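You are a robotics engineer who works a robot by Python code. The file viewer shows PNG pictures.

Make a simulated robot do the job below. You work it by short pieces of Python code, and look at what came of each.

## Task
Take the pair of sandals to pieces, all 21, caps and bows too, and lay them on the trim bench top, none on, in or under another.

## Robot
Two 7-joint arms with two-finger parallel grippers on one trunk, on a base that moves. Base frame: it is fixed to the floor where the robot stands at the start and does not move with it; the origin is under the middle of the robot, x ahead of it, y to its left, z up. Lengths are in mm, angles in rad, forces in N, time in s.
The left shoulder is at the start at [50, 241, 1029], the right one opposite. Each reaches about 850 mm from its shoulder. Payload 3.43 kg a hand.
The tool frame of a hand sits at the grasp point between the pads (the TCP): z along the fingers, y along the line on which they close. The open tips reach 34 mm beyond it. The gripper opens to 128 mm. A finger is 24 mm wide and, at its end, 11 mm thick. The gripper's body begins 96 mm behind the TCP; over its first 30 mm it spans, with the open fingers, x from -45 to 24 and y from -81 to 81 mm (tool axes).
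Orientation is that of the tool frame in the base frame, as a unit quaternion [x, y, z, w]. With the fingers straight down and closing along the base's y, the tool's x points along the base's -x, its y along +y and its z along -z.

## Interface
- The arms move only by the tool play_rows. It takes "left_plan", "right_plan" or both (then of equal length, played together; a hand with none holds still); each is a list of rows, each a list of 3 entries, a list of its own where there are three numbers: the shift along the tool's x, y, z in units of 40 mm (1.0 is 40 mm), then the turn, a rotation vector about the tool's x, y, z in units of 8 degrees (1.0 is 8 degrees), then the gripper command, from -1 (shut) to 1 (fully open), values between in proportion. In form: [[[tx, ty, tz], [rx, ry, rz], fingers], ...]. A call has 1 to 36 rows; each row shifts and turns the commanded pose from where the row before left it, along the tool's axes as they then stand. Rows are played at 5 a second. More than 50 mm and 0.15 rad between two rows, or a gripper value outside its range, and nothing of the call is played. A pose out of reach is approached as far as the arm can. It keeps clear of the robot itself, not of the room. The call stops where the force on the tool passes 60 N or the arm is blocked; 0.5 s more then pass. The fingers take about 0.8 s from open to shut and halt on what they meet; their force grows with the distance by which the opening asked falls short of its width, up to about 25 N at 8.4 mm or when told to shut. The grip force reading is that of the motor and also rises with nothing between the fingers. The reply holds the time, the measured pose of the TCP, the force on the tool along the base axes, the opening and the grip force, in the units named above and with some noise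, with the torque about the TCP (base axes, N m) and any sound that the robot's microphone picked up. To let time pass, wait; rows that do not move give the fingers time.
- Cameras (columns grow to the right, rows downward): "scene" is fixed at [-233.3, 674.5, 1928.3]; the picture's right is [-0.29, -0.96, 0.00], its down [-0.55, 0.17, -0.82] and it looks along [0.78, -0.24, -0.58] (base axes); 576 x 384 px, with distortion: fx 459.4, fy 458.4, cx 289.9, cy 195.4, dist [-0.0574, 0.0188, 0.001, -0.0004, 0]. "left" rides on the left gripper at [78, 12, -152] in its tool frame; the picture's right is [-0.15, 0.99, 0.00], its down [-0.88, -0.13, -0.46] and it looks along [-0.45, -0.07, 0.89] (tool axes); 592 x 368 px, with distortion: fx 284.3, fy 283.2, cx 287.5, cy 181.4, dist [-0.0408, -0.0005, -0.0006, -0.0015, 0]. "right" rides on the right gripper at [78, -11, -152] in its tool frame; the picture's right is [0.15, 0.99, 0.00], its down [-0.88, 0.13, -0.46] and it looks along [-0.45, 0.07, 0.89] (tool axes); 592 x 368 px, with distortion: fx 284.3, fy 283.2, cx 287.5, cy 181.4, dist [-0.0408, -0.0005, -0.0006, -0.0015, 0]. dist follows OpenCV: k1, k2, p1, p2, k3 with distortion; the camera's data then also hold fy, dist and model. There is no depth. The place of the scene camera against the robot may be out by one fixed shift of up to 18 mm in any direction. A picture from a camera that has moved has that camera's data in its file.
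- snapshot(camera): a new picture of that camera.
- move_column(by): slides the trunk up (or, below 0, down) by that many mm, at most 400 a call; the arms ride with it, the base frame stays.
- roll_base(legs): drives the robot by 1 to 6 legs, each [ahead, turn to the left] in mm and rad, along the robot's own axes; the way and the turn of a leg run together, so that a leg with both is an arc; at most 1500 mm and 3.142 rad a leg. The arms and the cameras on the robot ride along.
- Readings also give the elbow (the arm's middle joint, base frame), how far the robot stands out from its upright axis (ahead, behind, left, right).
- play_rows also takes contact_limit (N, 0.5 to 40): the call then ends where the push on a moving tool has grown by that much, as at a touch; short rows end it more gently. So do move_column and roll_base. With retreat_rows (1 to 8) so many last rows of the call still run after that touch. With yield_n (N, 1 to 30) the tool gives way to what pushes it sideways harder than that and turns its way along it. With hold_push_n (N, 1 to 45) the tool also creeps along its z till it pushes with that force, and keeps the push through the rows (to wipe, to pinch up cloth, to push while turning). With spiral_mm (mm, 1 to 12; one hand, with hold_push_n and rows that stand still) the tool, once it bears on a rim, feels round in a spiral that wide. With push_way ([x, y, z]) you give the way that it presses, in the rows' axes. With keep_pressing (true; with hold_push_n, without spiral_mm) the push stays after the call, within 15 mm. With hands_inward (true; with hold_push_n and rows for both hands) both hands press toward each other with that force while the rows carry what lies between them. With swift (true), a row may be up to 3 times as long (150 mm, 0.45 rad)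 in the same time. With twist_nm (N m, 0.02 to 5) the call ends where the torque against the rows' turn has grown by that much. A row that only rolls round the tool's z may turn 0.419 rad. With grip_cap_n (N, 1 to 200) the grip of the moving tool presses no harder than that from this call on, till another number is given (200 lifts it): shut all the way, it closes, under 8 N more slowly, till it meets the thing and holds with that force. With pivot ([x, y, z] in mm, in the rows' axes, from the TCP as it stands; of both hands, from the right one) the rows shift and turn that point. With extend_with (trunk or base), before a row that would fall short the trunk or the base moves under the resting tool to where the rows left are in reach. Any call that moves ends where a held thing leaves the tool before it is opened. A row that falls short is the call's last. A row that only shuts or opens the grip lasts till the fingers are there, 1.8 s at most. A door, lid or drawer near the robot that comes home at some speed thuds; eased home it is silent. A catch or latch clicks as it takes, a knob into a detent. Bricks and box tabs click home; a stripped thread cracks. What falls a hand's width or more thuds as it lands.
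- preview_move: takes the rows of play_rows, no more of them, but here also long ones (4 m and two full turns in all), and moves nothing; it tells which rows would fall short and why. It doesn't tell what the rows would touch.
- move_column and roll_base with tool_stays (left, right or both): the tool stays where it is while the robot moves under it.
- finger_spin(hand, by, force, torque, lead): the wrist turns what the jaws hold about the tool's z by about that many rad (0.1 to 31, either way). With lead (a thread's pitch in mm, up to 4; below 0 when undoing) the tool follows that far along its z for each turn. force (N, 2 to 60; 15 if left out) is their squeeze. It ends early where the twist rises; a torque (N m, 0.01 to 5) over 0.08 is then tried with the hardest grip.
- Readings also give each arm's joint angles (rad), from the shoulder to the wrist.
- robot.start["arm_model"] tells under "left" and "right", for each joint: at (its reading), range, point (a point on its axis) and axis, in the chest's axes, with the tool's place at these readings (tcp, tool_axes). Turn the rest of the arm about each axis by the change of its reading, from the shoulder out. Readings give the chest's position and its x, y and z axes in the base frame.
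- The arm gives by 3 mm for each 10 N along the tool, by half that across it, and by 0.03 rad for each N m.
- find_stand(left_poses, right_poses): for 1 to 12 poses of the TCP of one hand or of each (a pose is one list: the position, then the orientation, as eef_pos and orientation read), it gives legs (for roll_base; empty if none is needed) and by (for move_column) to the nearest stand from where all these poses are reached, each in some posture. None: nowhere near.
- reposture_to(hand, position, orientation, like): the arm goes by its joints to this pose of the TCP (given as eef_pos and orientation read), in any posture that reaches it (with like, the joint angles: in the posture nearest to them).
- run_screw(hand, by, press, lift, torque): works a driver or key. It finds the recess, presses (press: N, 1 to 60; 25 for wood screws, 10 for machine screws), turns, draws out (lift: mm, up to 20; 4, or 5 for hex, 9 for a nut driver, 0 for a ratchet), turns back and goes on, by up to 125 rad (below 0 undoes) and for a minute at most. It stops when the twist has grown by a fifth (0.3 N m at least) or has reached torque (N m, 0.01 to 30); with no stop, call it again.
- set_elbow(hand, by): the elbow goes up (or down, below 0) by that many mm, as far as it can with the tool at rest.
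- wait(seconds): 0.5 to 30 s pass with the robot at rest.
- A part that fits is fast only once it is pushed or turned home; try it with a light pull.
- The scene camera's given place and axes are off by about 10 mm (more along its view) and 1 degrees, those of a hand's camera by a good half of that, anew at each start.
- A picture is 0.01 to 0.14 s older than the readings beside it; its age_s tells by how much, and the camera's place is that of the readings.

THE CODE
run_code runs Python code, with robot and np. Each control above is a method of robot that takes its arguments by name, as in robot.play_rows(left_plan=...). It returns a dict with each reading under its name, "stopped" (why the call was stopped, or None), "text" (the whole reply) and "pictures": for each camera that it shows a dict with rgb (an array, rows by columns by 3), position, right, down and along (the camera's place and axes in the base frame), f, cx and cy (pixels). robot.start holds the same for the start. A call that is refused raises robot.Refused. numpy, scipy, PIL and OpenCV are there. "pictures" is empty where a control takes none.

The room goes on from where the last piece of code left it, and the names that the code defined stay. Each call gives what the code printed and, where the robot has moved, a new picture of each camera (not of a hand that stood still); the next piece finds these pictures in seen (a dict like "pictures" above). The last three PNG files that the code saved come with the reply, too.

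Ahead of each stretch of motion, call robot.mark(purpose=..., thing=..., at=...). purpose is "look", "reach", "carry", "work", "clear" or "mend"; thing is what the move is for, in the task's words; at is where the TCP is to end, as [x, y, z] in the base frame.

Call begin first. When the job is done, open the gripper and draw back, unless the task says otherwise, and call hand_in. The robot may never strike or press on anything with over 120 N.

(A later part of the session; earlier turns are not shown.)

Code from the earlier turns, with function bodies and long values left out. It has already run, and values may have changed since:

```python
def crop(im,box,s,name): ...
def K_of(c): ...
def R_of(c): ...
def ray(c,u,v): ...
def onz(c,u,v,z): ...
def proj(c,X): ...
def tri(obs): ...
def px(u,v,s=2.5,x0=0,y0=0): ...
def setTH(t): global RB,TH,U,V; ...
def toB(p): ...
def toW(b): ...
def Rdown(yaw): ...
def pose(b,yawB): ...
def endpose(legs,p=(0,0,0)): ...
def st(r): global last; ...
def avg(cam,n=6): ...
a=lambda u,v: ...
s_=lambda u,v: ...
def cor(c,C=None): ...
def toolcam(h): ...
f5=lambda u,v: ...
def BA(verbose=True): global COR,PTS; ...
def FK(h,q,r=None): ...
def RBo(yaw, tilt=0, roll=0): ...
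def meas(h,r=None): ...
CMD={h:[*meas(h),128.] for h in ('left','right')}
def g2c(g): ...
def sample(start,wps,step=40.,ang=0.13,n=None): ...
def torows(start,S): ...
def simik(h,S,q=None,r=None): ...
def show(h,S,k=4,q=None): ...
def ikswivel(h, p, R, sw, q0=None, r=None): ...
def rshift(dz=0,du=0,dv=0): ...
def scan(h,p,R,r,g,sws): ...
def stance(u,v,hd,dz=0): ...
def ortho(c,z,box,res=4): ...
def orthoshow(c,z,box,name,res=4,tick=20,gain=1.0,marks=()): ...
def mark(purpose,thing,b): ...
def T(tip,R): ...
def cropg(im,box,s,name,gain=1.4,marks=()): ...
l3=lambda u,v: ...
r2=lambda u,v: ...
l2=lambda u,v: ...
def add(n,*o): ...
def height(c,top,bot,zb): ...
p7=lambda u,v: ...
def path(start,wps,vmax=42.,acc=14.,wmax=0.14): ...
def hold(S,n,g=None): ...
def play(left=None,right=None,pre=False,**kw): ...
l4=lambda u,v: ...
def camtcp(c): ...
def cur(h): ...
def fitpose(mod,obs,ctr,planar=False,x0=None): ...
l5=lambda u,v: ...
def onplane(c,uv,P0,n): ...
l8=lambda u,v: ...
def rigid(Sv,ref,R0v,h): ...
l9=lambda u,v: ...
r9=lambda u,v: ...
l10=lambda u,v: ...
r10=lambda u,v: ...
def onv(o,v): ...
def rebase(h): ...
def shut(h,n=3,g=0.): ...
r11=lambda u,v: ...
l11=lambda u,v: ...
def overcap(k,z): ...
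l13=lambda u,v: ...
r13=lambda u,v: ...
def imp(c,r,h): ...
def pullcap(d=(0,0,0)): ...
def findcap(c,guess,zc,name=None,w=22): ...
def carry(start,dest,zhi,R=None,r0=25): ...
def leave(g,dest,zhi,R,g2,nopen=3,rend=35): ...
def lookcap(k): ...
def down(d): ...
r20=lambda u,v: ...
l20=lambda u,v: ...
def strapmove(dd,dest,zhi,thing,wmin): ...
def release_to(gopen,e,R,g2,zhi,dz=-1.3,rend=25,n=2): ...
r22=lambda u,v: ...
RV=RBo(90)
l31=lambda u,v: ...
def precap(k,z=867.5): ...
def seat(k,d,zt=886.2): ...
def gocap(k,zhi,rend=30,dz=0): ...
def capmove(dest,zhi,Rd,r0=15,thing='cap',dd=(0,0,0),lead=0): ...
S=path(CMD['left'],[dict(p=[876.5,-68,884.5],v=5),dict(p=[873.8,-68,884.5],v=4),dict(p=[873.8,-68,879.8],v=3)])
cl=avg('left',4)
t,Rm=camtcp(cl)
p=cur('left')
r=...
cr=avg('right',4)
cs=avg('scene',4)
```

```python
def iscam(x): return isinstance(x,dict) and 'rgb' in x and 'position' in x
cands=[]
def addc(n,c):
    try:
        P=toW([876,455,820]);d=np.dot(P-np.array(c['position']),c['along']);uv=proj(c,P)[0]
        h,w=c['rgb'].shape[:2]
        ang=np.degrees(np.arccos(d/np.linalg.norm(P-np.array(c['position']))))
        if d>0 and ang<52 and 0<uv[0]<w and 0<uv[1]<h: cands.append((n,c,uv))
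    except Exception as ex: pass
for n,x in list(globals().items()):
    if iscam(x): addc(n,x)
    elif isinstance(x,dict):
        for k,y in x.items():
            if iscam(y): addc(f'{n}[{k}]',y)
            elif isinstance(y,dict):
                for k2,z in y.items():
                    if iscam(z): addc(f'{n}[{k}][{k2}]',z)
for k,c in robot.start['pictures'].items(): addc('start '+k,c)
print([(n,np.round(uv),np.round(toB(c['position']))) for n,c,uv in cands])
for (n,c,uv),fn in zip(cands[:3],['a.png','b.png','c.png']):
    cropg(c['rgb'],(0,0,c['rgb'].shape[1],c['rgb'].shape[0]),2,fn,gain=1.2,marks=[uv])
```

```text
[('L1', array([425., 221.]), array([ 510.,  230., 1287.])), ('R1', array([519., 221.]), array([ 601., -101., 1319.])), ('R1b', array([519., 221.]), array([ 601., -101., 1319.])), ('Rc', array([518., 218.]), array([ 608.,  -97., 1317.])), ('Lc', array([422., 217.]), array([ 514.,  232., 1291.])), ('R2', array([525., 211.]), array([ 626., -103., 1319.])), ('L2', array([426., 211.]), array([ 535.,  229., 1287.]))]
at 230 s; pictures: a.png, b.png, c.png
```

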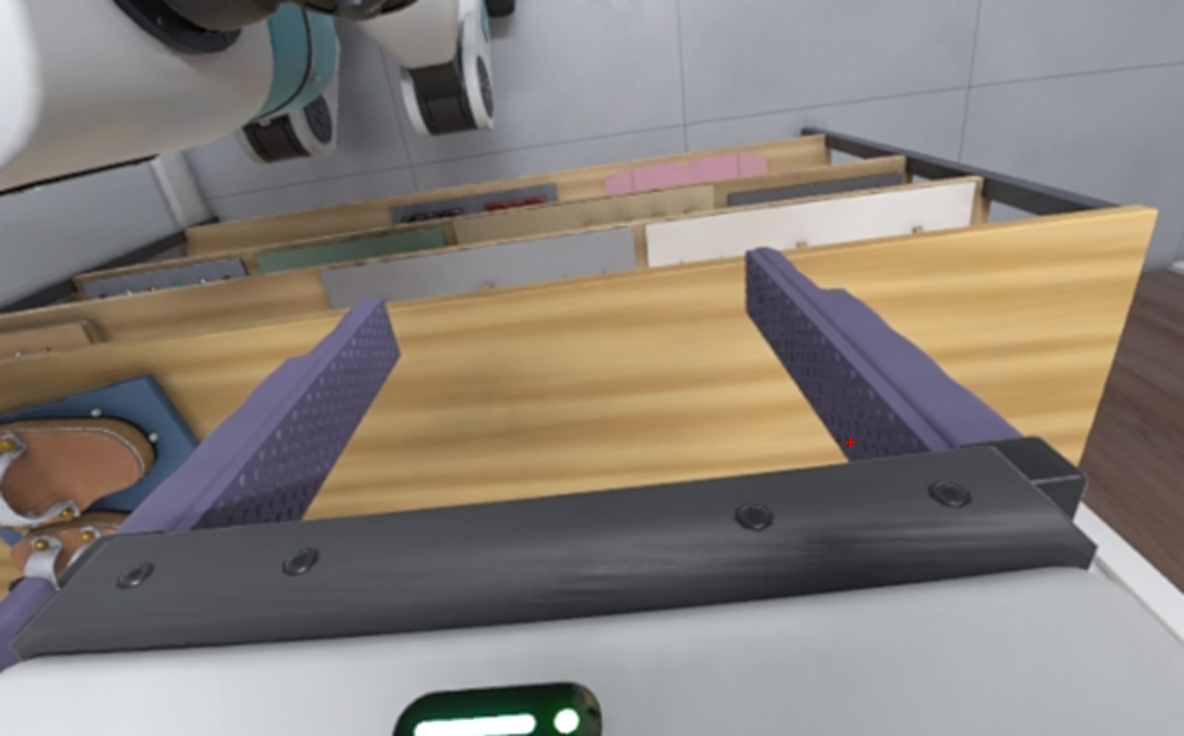

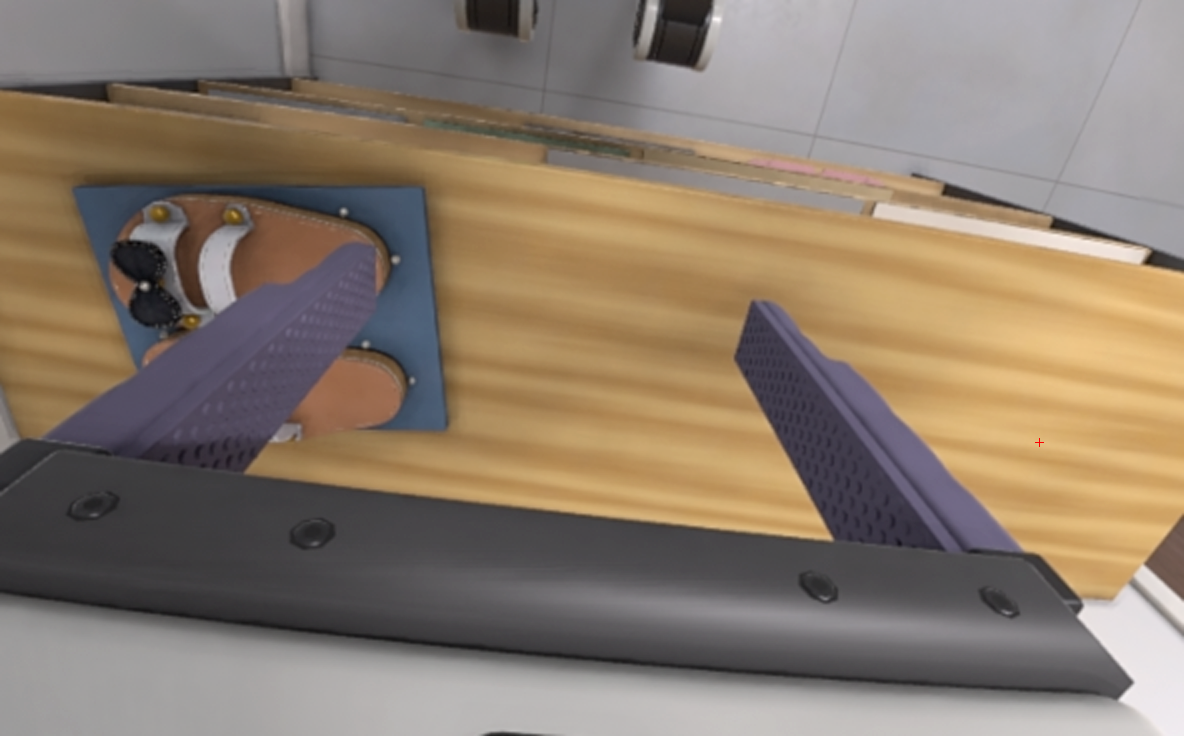

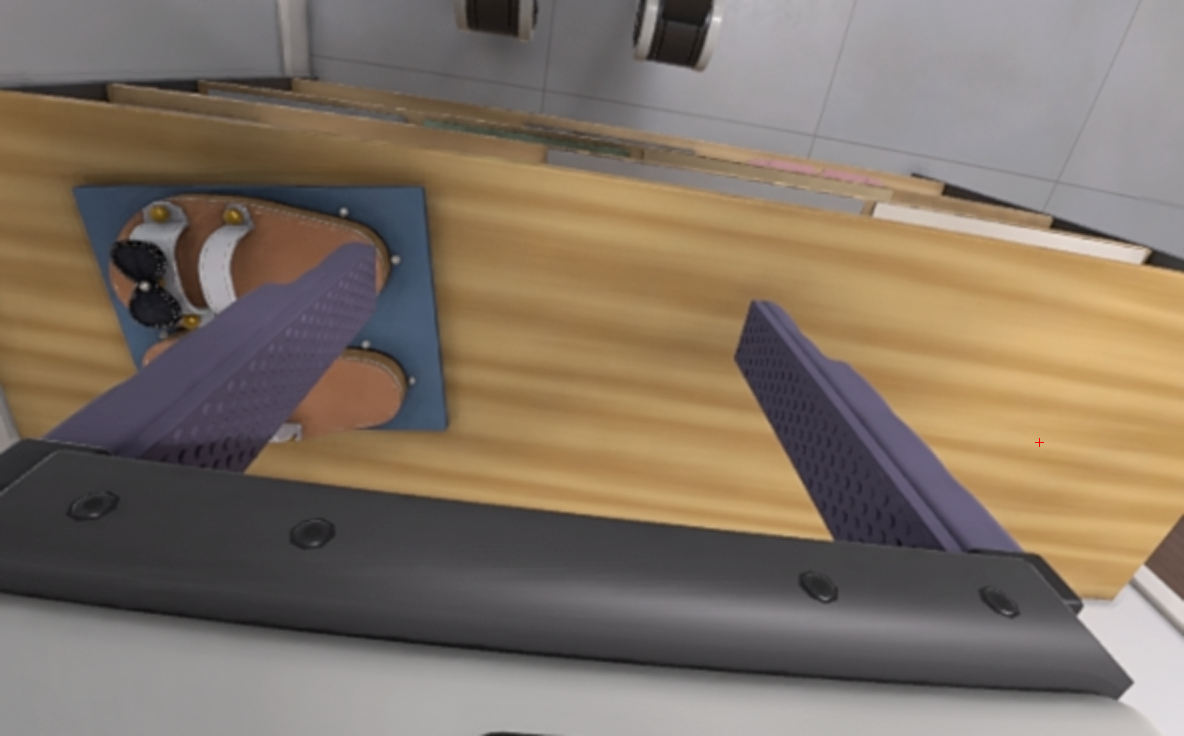

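```python
dest=np.array([876,478,858.]);mark('carry','footbed',dest-[0,0,4])
S=path(CMD['left'],[dict(p=[875,-40,906],r=25,v=25),dict(p=[876,478,896],r=45),dict(p=dest+[0,0,8],v=25),dict(p=dest,v=7)],vmax=40,acc=10)
if play(left=S,pre=True):
    r=play(left=S)
    if r['stopped'] is None and r['left_finger_gap']>107:
        r=play(left=path(CMD['left'],[dict(p=dest-[0,0,7],v=2)]),contact_limit=2.5)
```

```text
19 rows: every row is in reach
t 233.7 stopped None
  left B [876.4 474.5 860.4] z [-0.001  0.004 -1.   ] y [-1.    -0.     0.001] F [ 0.2 -0.2  0.4] gap 109.5 gf 8.1 elb [ 583.  432. 1050.] q [1.658, 1.183, -1.485, 1.117, -1.62, 1.737, -1.641]
  right B [ 825.4 -275.6 1117.6] z [-0.002  0.005 -1.   ] y [-0.002  1.     0.005] F [0.1 0.2 0.8] gap 53.9 gf 0.0 elb [ 622. -473. 1248.] q [2.477, 0.541, -1.902, 1.374, -0.846, 1.885, -2.327]
    left err [ 0.4 -3.5  2.4] rot [0.21 0.08 0.02] T [ 0.    0.   -0.04]
    ["left joints allow a turn about the tool's z of: [1.222, -4.538]", 'stops so far: 1']
t 235.4 stopped stopped in row 4 (left hand): the force on the tool changed by as much as was asked; the commanded pose now lies on the row's line, as far along as the tool got
  left B [875.8 476.3 855.3] z [ 0.002  0.005 -1.   ] y [-1.    -0.002 -0.002] F [ 0.6 -0.5 -0.1] gap 109.5 gf 8.4 elb [ 577.  435. 1047.] q [1.644, 1.19, -1.487, 1.122, -1.618, 1.719, -1.641]
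  right B [ 825.3 -275.7 1117.6] z [-0.002  0.005 -1.   ] y [-0.002  1.     0.005] F [ 0.1 -0.   0.5] gap 53.9 gf 0.0 elb [ 622. -473. 1248.] q [2.477, 0.541, -1.902, 1.374, -0.846, 1.885, -2.327]
    left err [-0.2 -1.7  4.3] rot [ 0.3  -0.13  0.13] T [-0.01 -0.03  0.03]
    ["left joints allow a turn about the tool's z of: [1.222, -4.538]", 'stops so far: 1', "stopped in row 4 (left hand): the force on the tool changed by as much as was asked; the commanded pose now lies on the row's line, as far along as the tool got"]
at 235 s; pictures: scene, left
```

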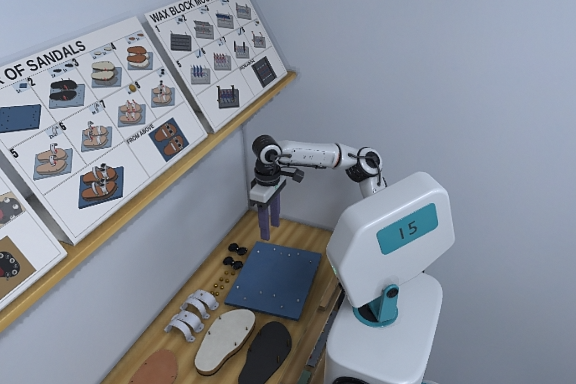

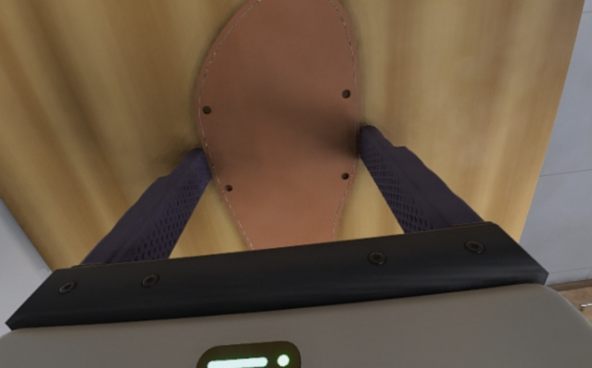

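```python
p=cur('left')+[0,0,0.5];mark('reach','midsole',[874,-68,867])
S=[(toW(p),RV,120.)]*2
S+=path(S[-1],[dict(p=p+[0,0,14],v=14),dict(p=[876,476,908],r=38),dict(p=[874,-68,908],r=12),dict(p=[874,-68,895],v=14)])
if play(left=S,pre=True):
    r=play(left=S,grip_cap_n=15)
    cl=avg('left',6);t,Rm=camtcp(cl);print('camtcp',np.round(toB(t),1),'cmd',cur('left'))
    orthoshow(cor(cl),845.5,(780,980,-200,20),'a.png',res=4.5,tick=20,gain=1.1)
```

```text
20 rows: every row is in reach
t 239.7 stopped None
  left B [871.9 -68.9 895. ] z [-0.003  0.001 -1.   ] y [-1.    -0.     0.003] F [0.2 0.1 0.1] gap 119.5 gf 0.2 elb [ 749.  201. 1080.] q [1.712, 0.215, -1.454, 1.412, -1.454, 1.738, -0.354]
  right B [ 825.2 -275.6 1117.6] z [-0.002  0.005 -1.   ] y [-0.002  1.     0.005] F [-1.1 -0.3 -0.6] gap 53.9 gf 0.0 elb [ 622. -473. 1248.] q [2.477, 0.539, -1.902, 1.374, -0.846, 1.885, -2.327]
    left err [-2.1 -0.9  0. ] rot [0.07 0.15 0.02] T [ 0.01 -0.   -0.03]
    ["left joints allow a turn about the tool's z of: [2.618, -3.316]", 'stops so far: 1']
camtcp [873.9 -68.9 897. ] cmd [874. -68. 895.]
at 240 s; pictures: scene, left, a.png
```

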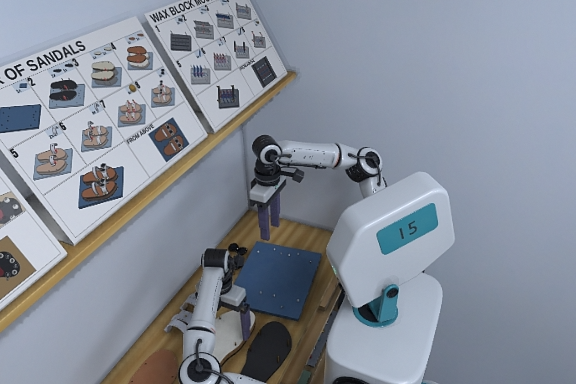

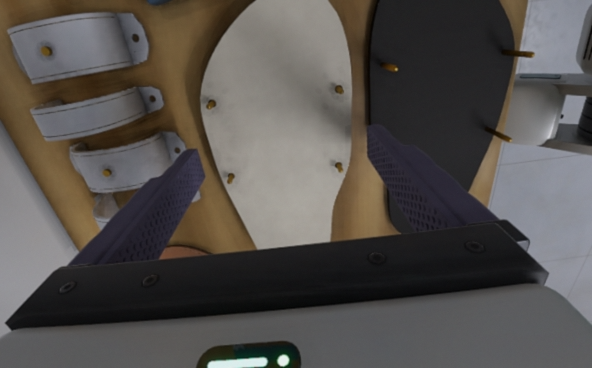

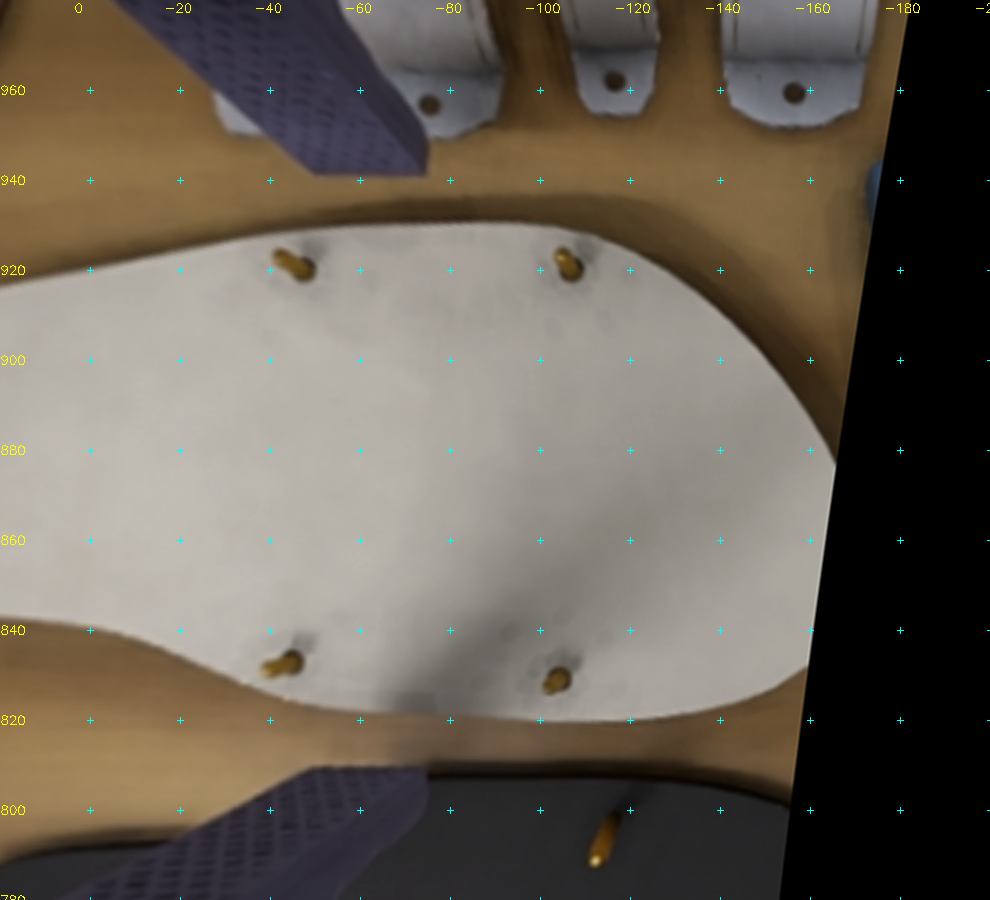

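```python
g=np.array([873.7,-68,867.])
S=path(CMD['left'],[dict(p=g,v=12)]);S+=[(S[-1][0],RV,0.)]*4
r=play(left=S,grip_cap_n=15)
if r['stopped'] is None and r['left_finger_gap']>107:
    mark('carry','midsole',[879,218,860])
    r=play(left=path(CMD['left'],[dict(p=g+[0,0,10],v=4),dict(p=g+[0,0,46],v=7)]))
cs=avg('scene',4);cr=avg('right',4)
cropg(cs['rgb'],(170,250,310,384),6,'a.png',gain=1.3)
cropg(cr['rgb'],(330,70,500,200),6,'b.png',gain=1.4)
```

```text
t 242.2 stopped None
  left B [873.7 -68.  866.7] z [ 0.  0. -1.] y [-1. -0.  0.] F [ 0.6  0.8 -0.1] gap 109.5 gf 14.1 elb [ 753.  206. 1064.] q [1.674, 0.229, -1.477, 1.438, -1.485, 1.7, -0.351]
  right B [ 825.3 -275.7 1117.6] z [-0.002  0.005 -1.   ] y [-0.002  1.     0.005] F [-0.3 -0.9  0.5] gap 53.9 gf 0.0 elb [ 624. -469. 1243.] q [2.484, 0.531, -1.904, 1.349, -0.841, 1.899, -2.335]
    left err [-0.   0.  -0.3] rot [0.   0.   0.02] T [ 0.02 -0.06 -0.02]
    ["left joints allow a turn about the tool's z of: [2.618, -3.316]", 'stops so far: 1']
t 244.3 stopped None
  left B [872.4 -67.5 912.8] z [-0.002 -0.001 -1.   ] y [-1.    -0.     0.002] F [-0.3  0.7 -0.3] gap 109.5 gf 13.5 elb [ 754.  200. 1087.] q [1.747, 0.211, -1.429, 1.389, -1.429, 1.775, -0.367]
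  right B [ 825.3 -275.7 1117.6] z [-0.002  0.005 -1.   ] y [-0.002  1.     0.005] F [ 0.2  0.3 -0.5] gap 53.9 gf 0.0 elb [ 624. -469. 1243.] q [2.484, 0.531, -1.904, 1.349, -0.841, 1.899, -2.335]
    left err [-1.3  0.5 -0.2] rot [-0.04  0.11  0.02] T [-0.01 -0.02  0.  ]
    ["left joints allow a turn about the tool's z of: [2.618, -3.84]", 'stops so far: 1']
at 244 s; pictures: scene, left, a.png, b.png
```

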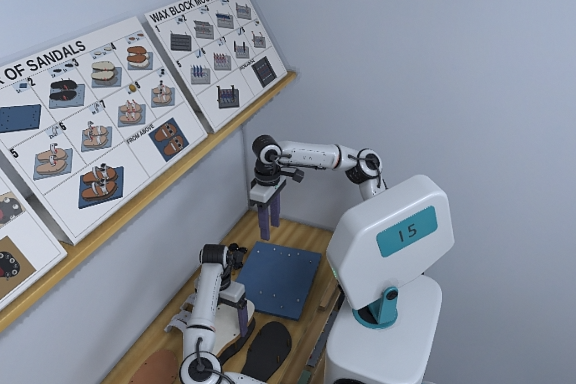

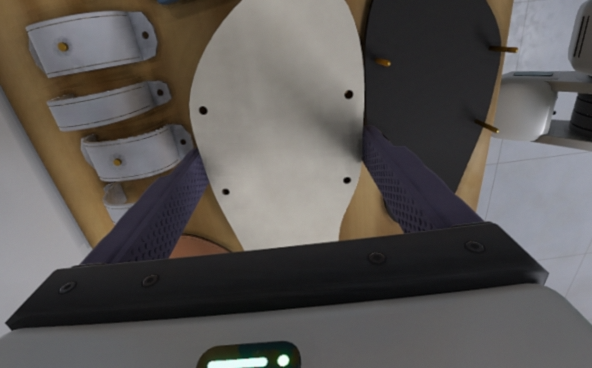

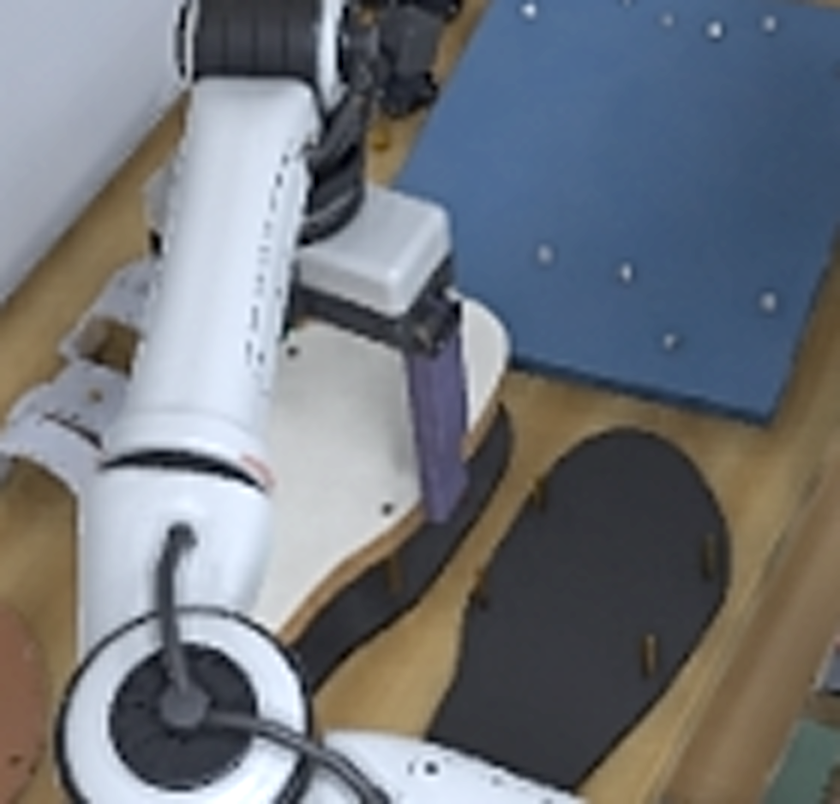

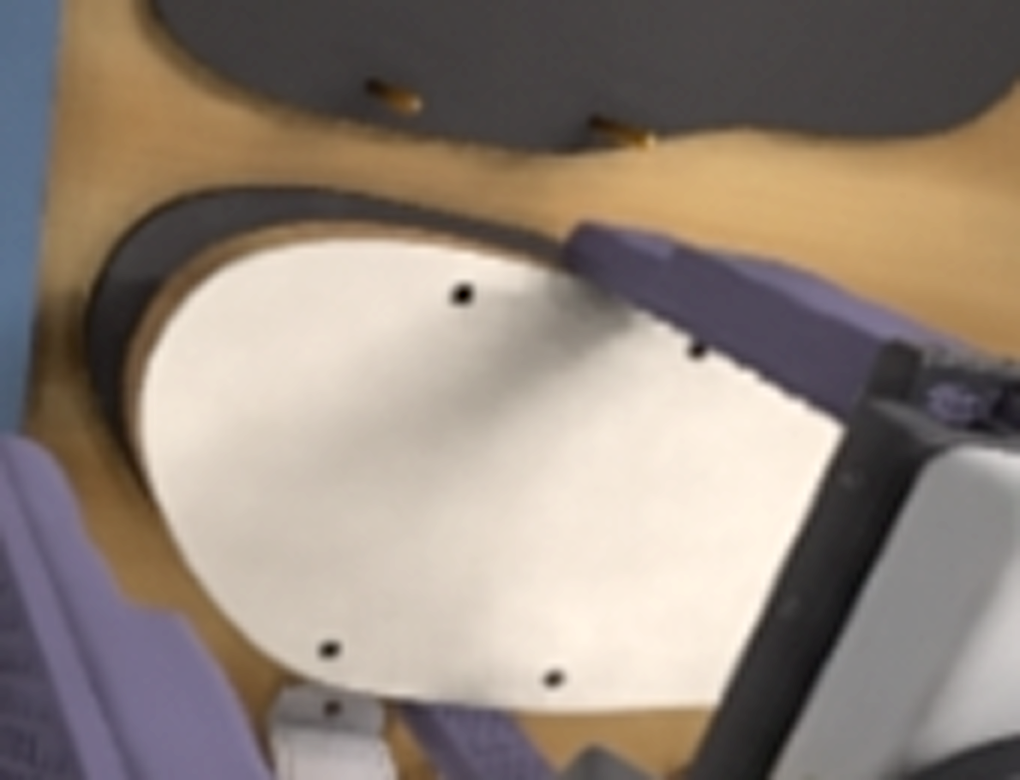

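```python
S=path(CMD['left'],[dict(p=[877,221,913],r=28),dict(p=[877,221,884],v=18)],vmax=38,acc=10)
if play(left=S,pre=True):
    r=play(left=S)
    cl=avg('left',6);t,Rm=camtcp(cl);print('camtcp',np.round(toB(t),1),'cmd',cur('left'))
    orthoshow(cor(cl),840,(720,1040,60,320),'a.png',res=3.2,tick=20,gain=1.1)
    orthoshow(cor(cl),823,(720,1040,60,320),'b.png',res=3.2,tick=20,gain=1.1)
```

```text
12 rows: every row is in reach
t 247.1 stopped None
  left B [877.3 222.3 884.3] z [-0.005  0.002 -1.   ] y [-1.    -0.002  0.005] F [ 0.4 -0.3 -0.6] gap 109.5 gf 14.3 elb [ 644.  395. 1059.] q [1.702, 0.953, -1.47, 1.641, -1.478, 1.778, -0.869]
  right B [ 825.4 -275.6 1117.6] z [-0.002  0.005 -1.   ] y [-0.002  1.     0.005] F [ 0.2 -0.2 -0.4] gap 53.9 gf 0.1 elb [ 621. -469. 1246.] q [2.484, 0.532, -1.904, 1.356, -0.841, 1.894, -2.332]
    left err [0.3 1.3 0.3] rot [0.13 0.3  0.13] T [ 0.03 -0.   -0.01]
    ["left joints allow a turn about the tool's z of: [2.094, -3.84]", 'stops so far: 1']
camtcp [879.2 222.6 884. ] cmd [877. 221. 884.]
at 247 s; pictures: scene, left, a.png, b.png
```

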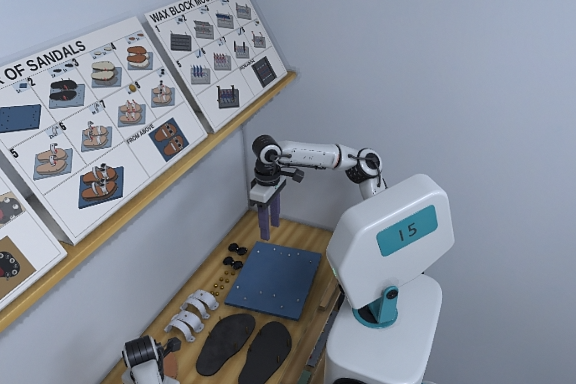

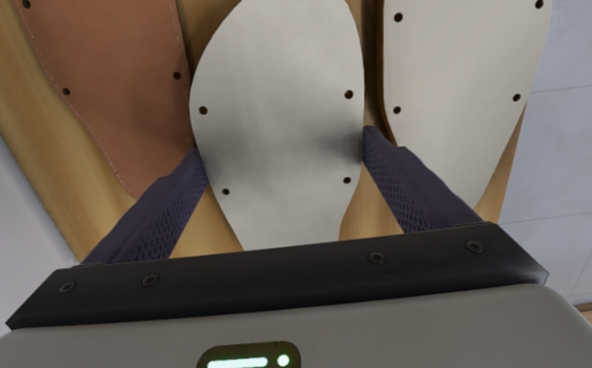

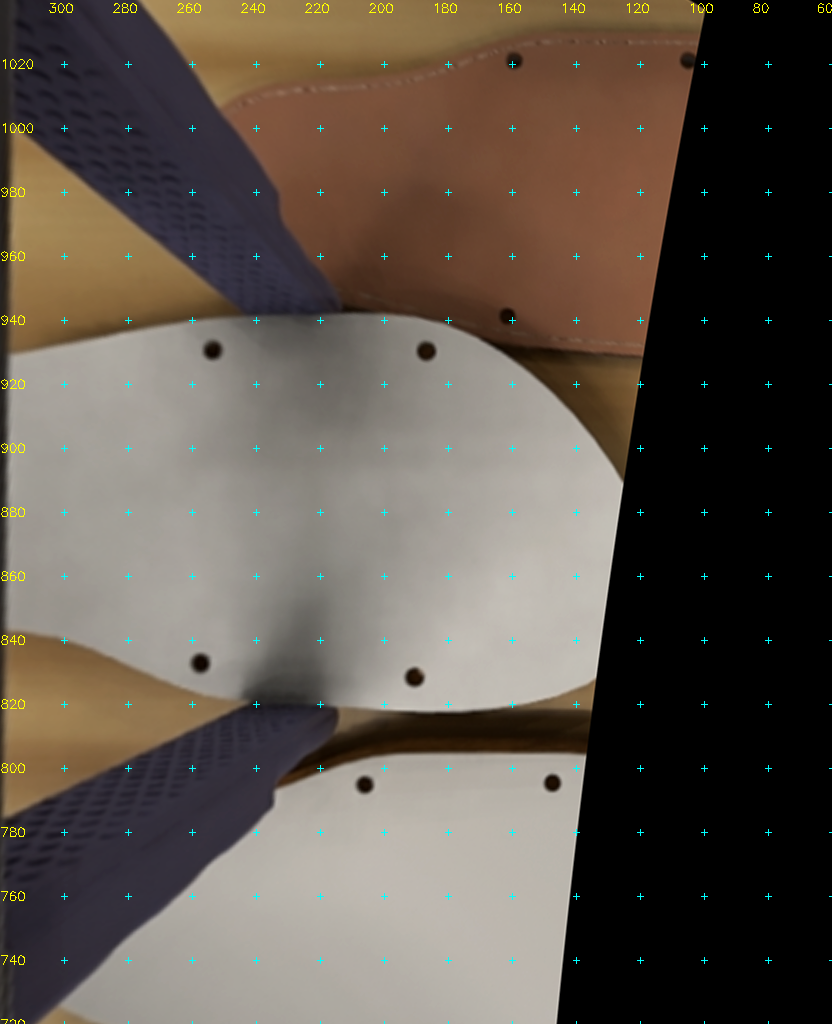

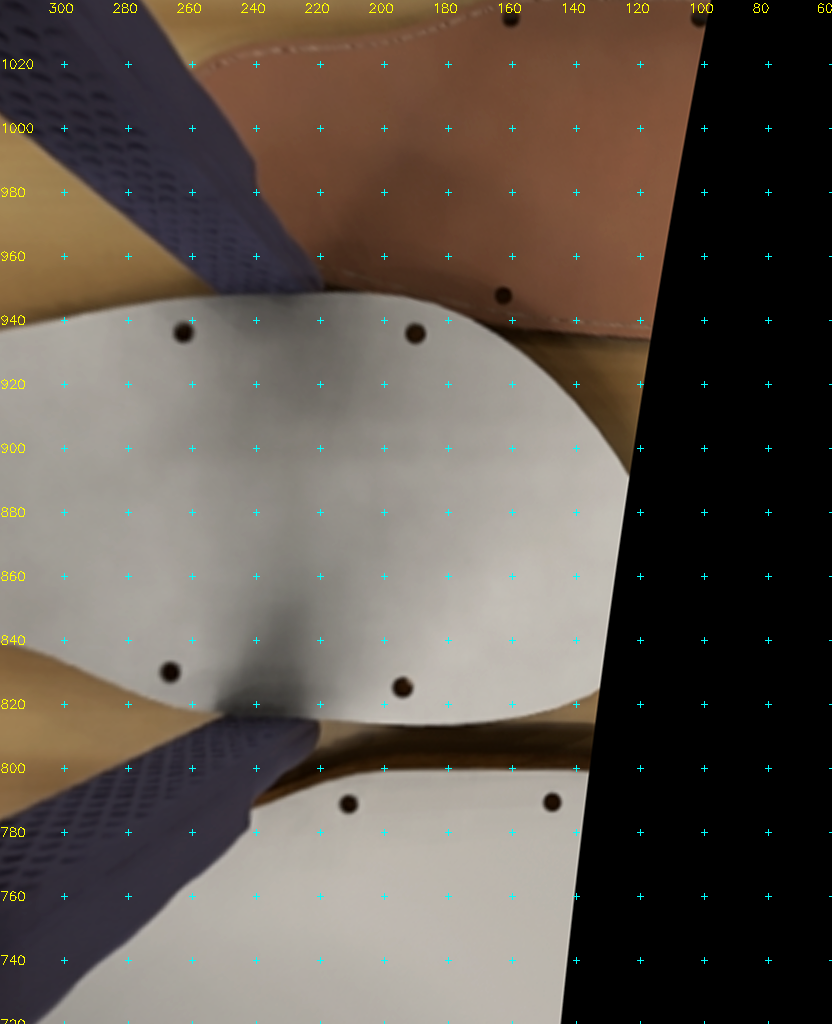

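```python
dest=np.array([874,222,864.5])
r=play(left=path(CMD['left'],[dict(p=[874,222,876],r=4,v=10),dict(p=dest,v=8)]))
if r['stopped'] is None and r['left_contact_force'][2]<2:
    r=play(left=path(CMD['left'],[dict(p=dest-[0,0,7],v=2)]),contact_limit=2.5)
```

```text
t 248.0 stopped None
  left B [874.  223.6 863.8] z [-0.005  0.002 -1.   ] y [-1.    -0.002  0.005] F [ 0.6 -0.1 -0.1] gap 109.5 gf 13.7 elb [ 638.  401. 1049.] q [1.665, 0.977, -1.48, 1.674, -1.499, 1.74, -0.864]
  right B [ 825.4 -275.6 1117.5] z [-0.002  0.005 -1.   ] y [-0.002  1.     0.005] F [ 0.1  0.5 -0.4] gap 53.9 gf 0.1 elb [ 621. -469. 1246.] q [2.484, 0.532, -1.904, 1.356, -0.841, 1.894, -2.332]
    left err [ 0.   1.6 -0.7] rot [0.13 0.3  0.13] T [ 0.01  0.02 -0.03]
    ["left joints allow a turn about the tool's z of: [2.094, -3.84]", 'stops so far: 1']
t 249.5 stopped stopped in row 4 (left hand): the force on the tool changed by as much as was asked; the commanded pose now lies on the row's line, as far along as the tool got
  left B [874.2 223.6 860.2] z [-0.004  0.    -1.   ] y [-1.    -0.002  0.004] F [0.  0.  0.1] gap 109.5 gf 13.6 elb [ 638.  400. 1046.] q [1.655, 0.979, -1.482, 1.677, -1.504, 1.728, -0.866]
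  right B [ 825.1 -275.7 1117.6] z [-0.002  0.005 -1.   ] y [-0.002  1.     0.005] F [-0.1 -0.1 -0.3] gap 53.9 gf 0.1 elb [ 621. -469. 1246.] q [2.484, 0.534, -1.904, 1.356, -0.841, 1.894, -2.332]
    left err [0.2 1.6 2.7] rot [0.03 0.25 0.13] T [-0.04 -0.05  0.  ]
    ["left joints allow a turn about the tool's z of: [2.094, -3.84]", 'stops so far: 1', "stopped in row 4 (left hand): the force on the tool changed by as much as was asked; the commanded pose now lies on the row's line, as far along as the tool got"]
at 249 s; pictures: scene, left
```

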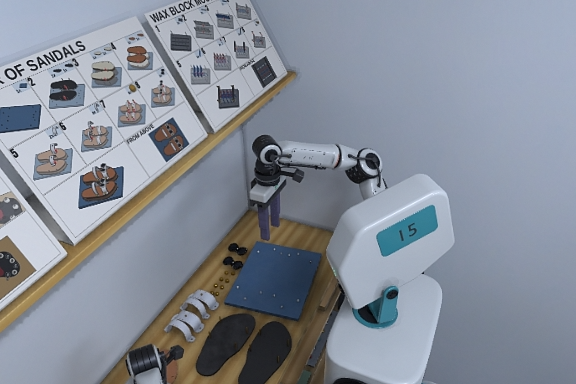

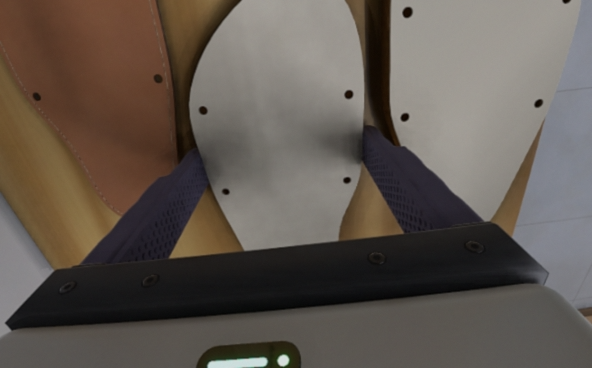

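```python
p=cur('left')+[0,0,0.3];e=np.array([815,270,1080.]);mark('clear','midsole',e)
S=[(toW(p),RV,117.)]*2
S+=path(S[-1],[dict(p=p+[0,0,24],v=14),dict(p=p+[0,0,90],r=45),dict(p=e,g=128)])
SR=[(CMD['right'][0],CMD['right'][1],128.)]
if play(left=S,right=SR,pre=True):
    r=play(left=S,right=SR,grip_cap_n=200)
    cs=avg('scene',6);cl=avg('left',6);cr=avg('right',6)
    cropg(cs['rgb'],(110,220,340,384),5,'a.png',gain=1.3)
    cropg(cl['rgb'],(0,0,592,270),2,'b.png',gain=1.2)
    cropg(cr['rgb'],(0,0,592,270),2,'c.png',gain=1.3)
```

```text
11 rows: every row is in reach
t 252.2 stopped None
  left B [ 813.4  269.8 1077.5] z [-0.002 -0.001 -1.   ] y [-1.    -0.002  0.002] F [ 1.1 -0.8 -0.4] gap 125.5 gf 0.0 elb [ 577.  394. 1177.] q [2.452, 0.956, -1.899, 1.487, -1.098, 2.012, -1.016]
  right B [ 825.3 -275.7 1117.6] z [-0.002  0.005 -1.   ] y [-0.002  1.     0.005] F [0.9 0.1 0.2] gap 127.8 gf 0.2 elb [ 623. -473. 1244.] q [2.482, 0.534, -1.904, 1.36, -0.843, 1.892, -2.332]
    left err [-1.6 -0.2 -2.5] rot [-0.04  0.11  0.13] T [-0.02  0.01 -0.01]
    right err [ 3.3 -3.7 -0.4] rot [0.3  0.12 0.12] T [-0.01  0.02  0.  ]
    ["left joints allow a turn about the tool's z of: [1.92, -4.189]", "right joints allow a turn about the tool's z of: [5.585, -0.698]", 'stops so far: 1']
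at 252 s; pictures: scene, right, left, a.png, b.png, c.png
```

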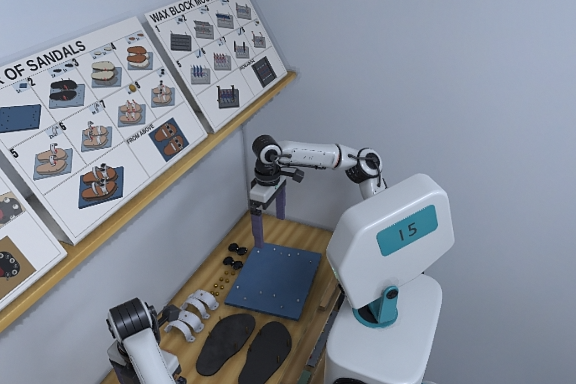

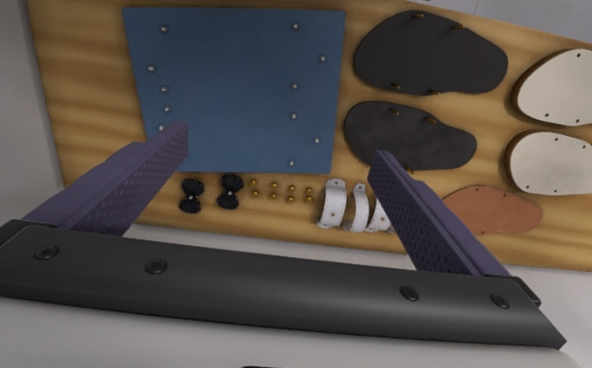

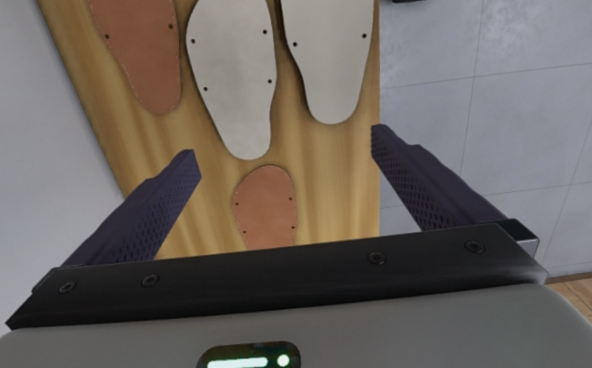

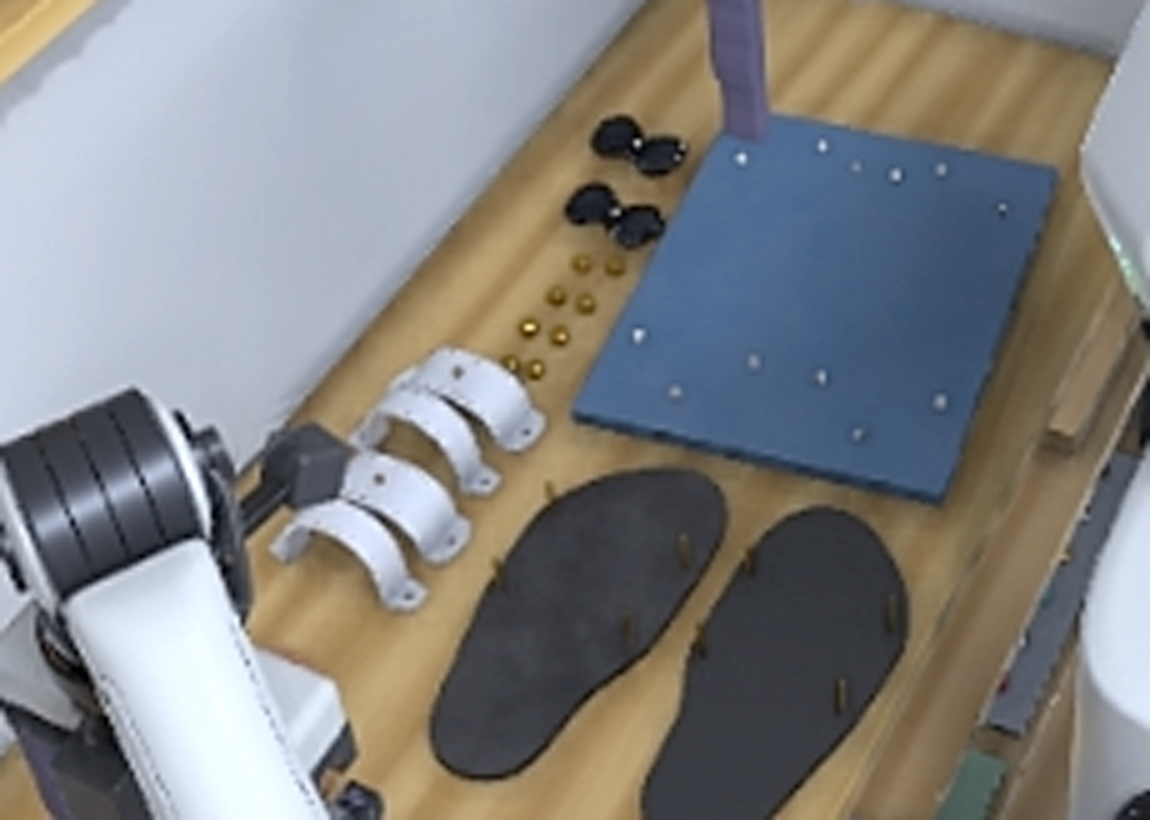

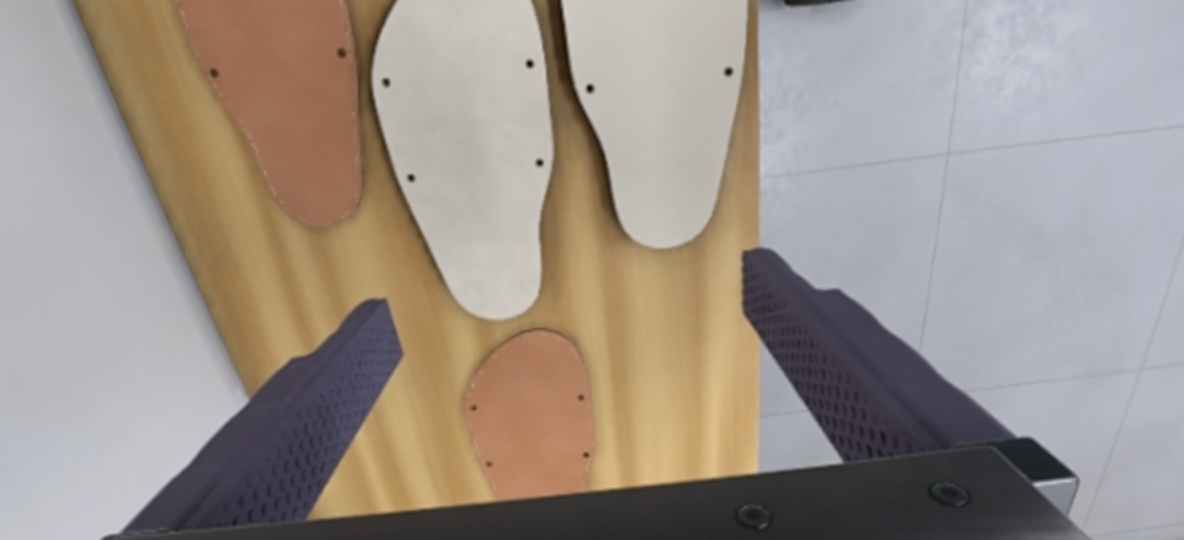

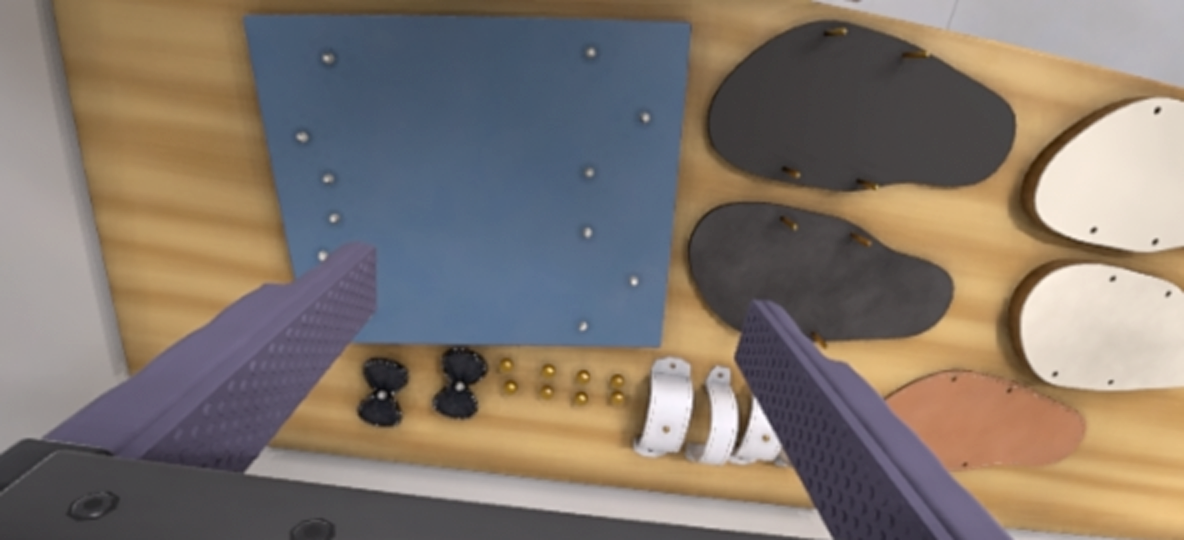

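```python
orthoshow(cor(cr),830,(900,1100,-460,-60),'a.png',res=3,tick=40,gain=1.5)
orthoshow(cor(cr),826,(660,1100,-230,290),'b.png',res=2,tick=40,gain=1.4)
```

```text
at 252 s; pictures: a.png, b.png
```

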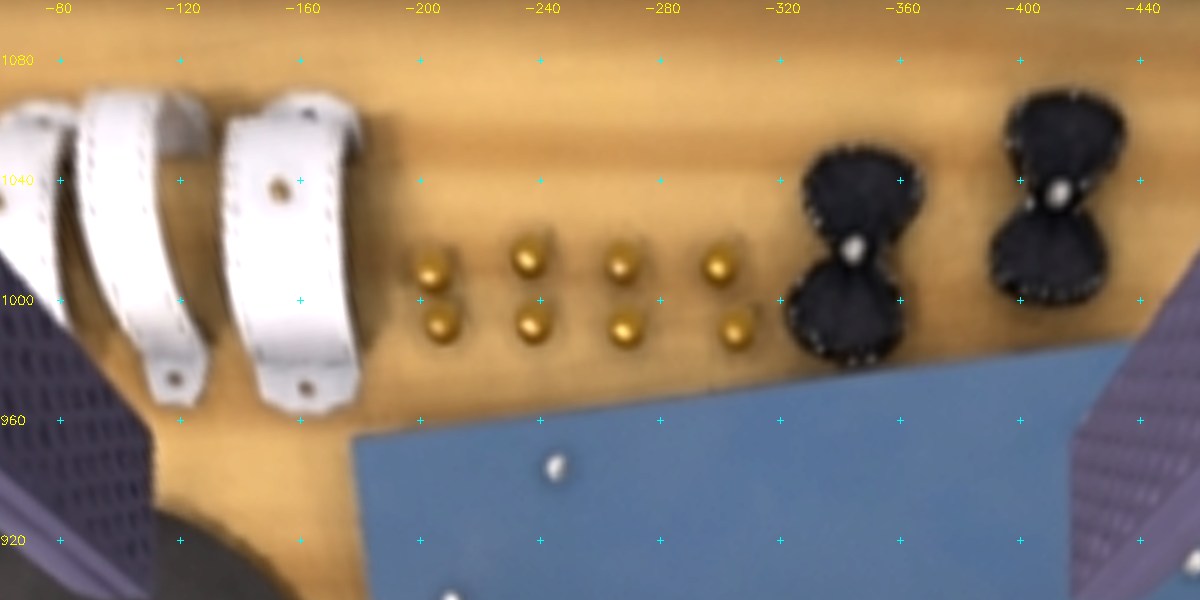

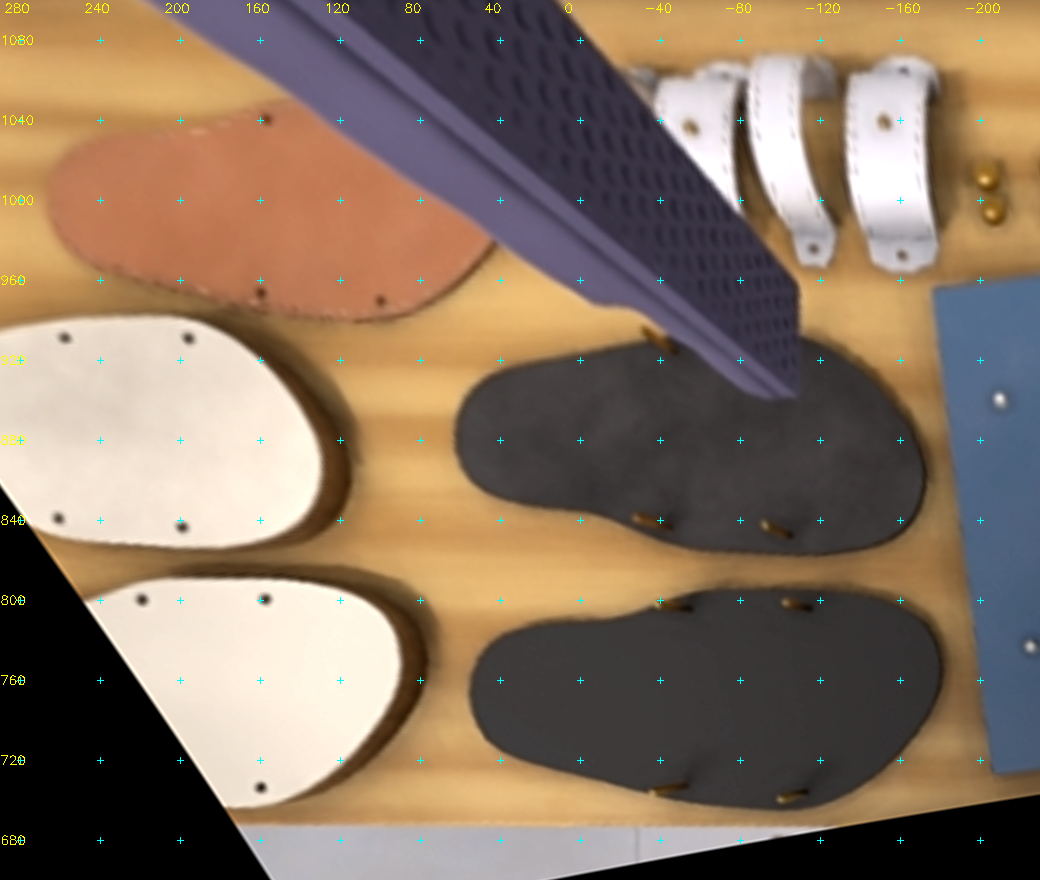

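Request:
hand_in()

```text
Handed in.
```

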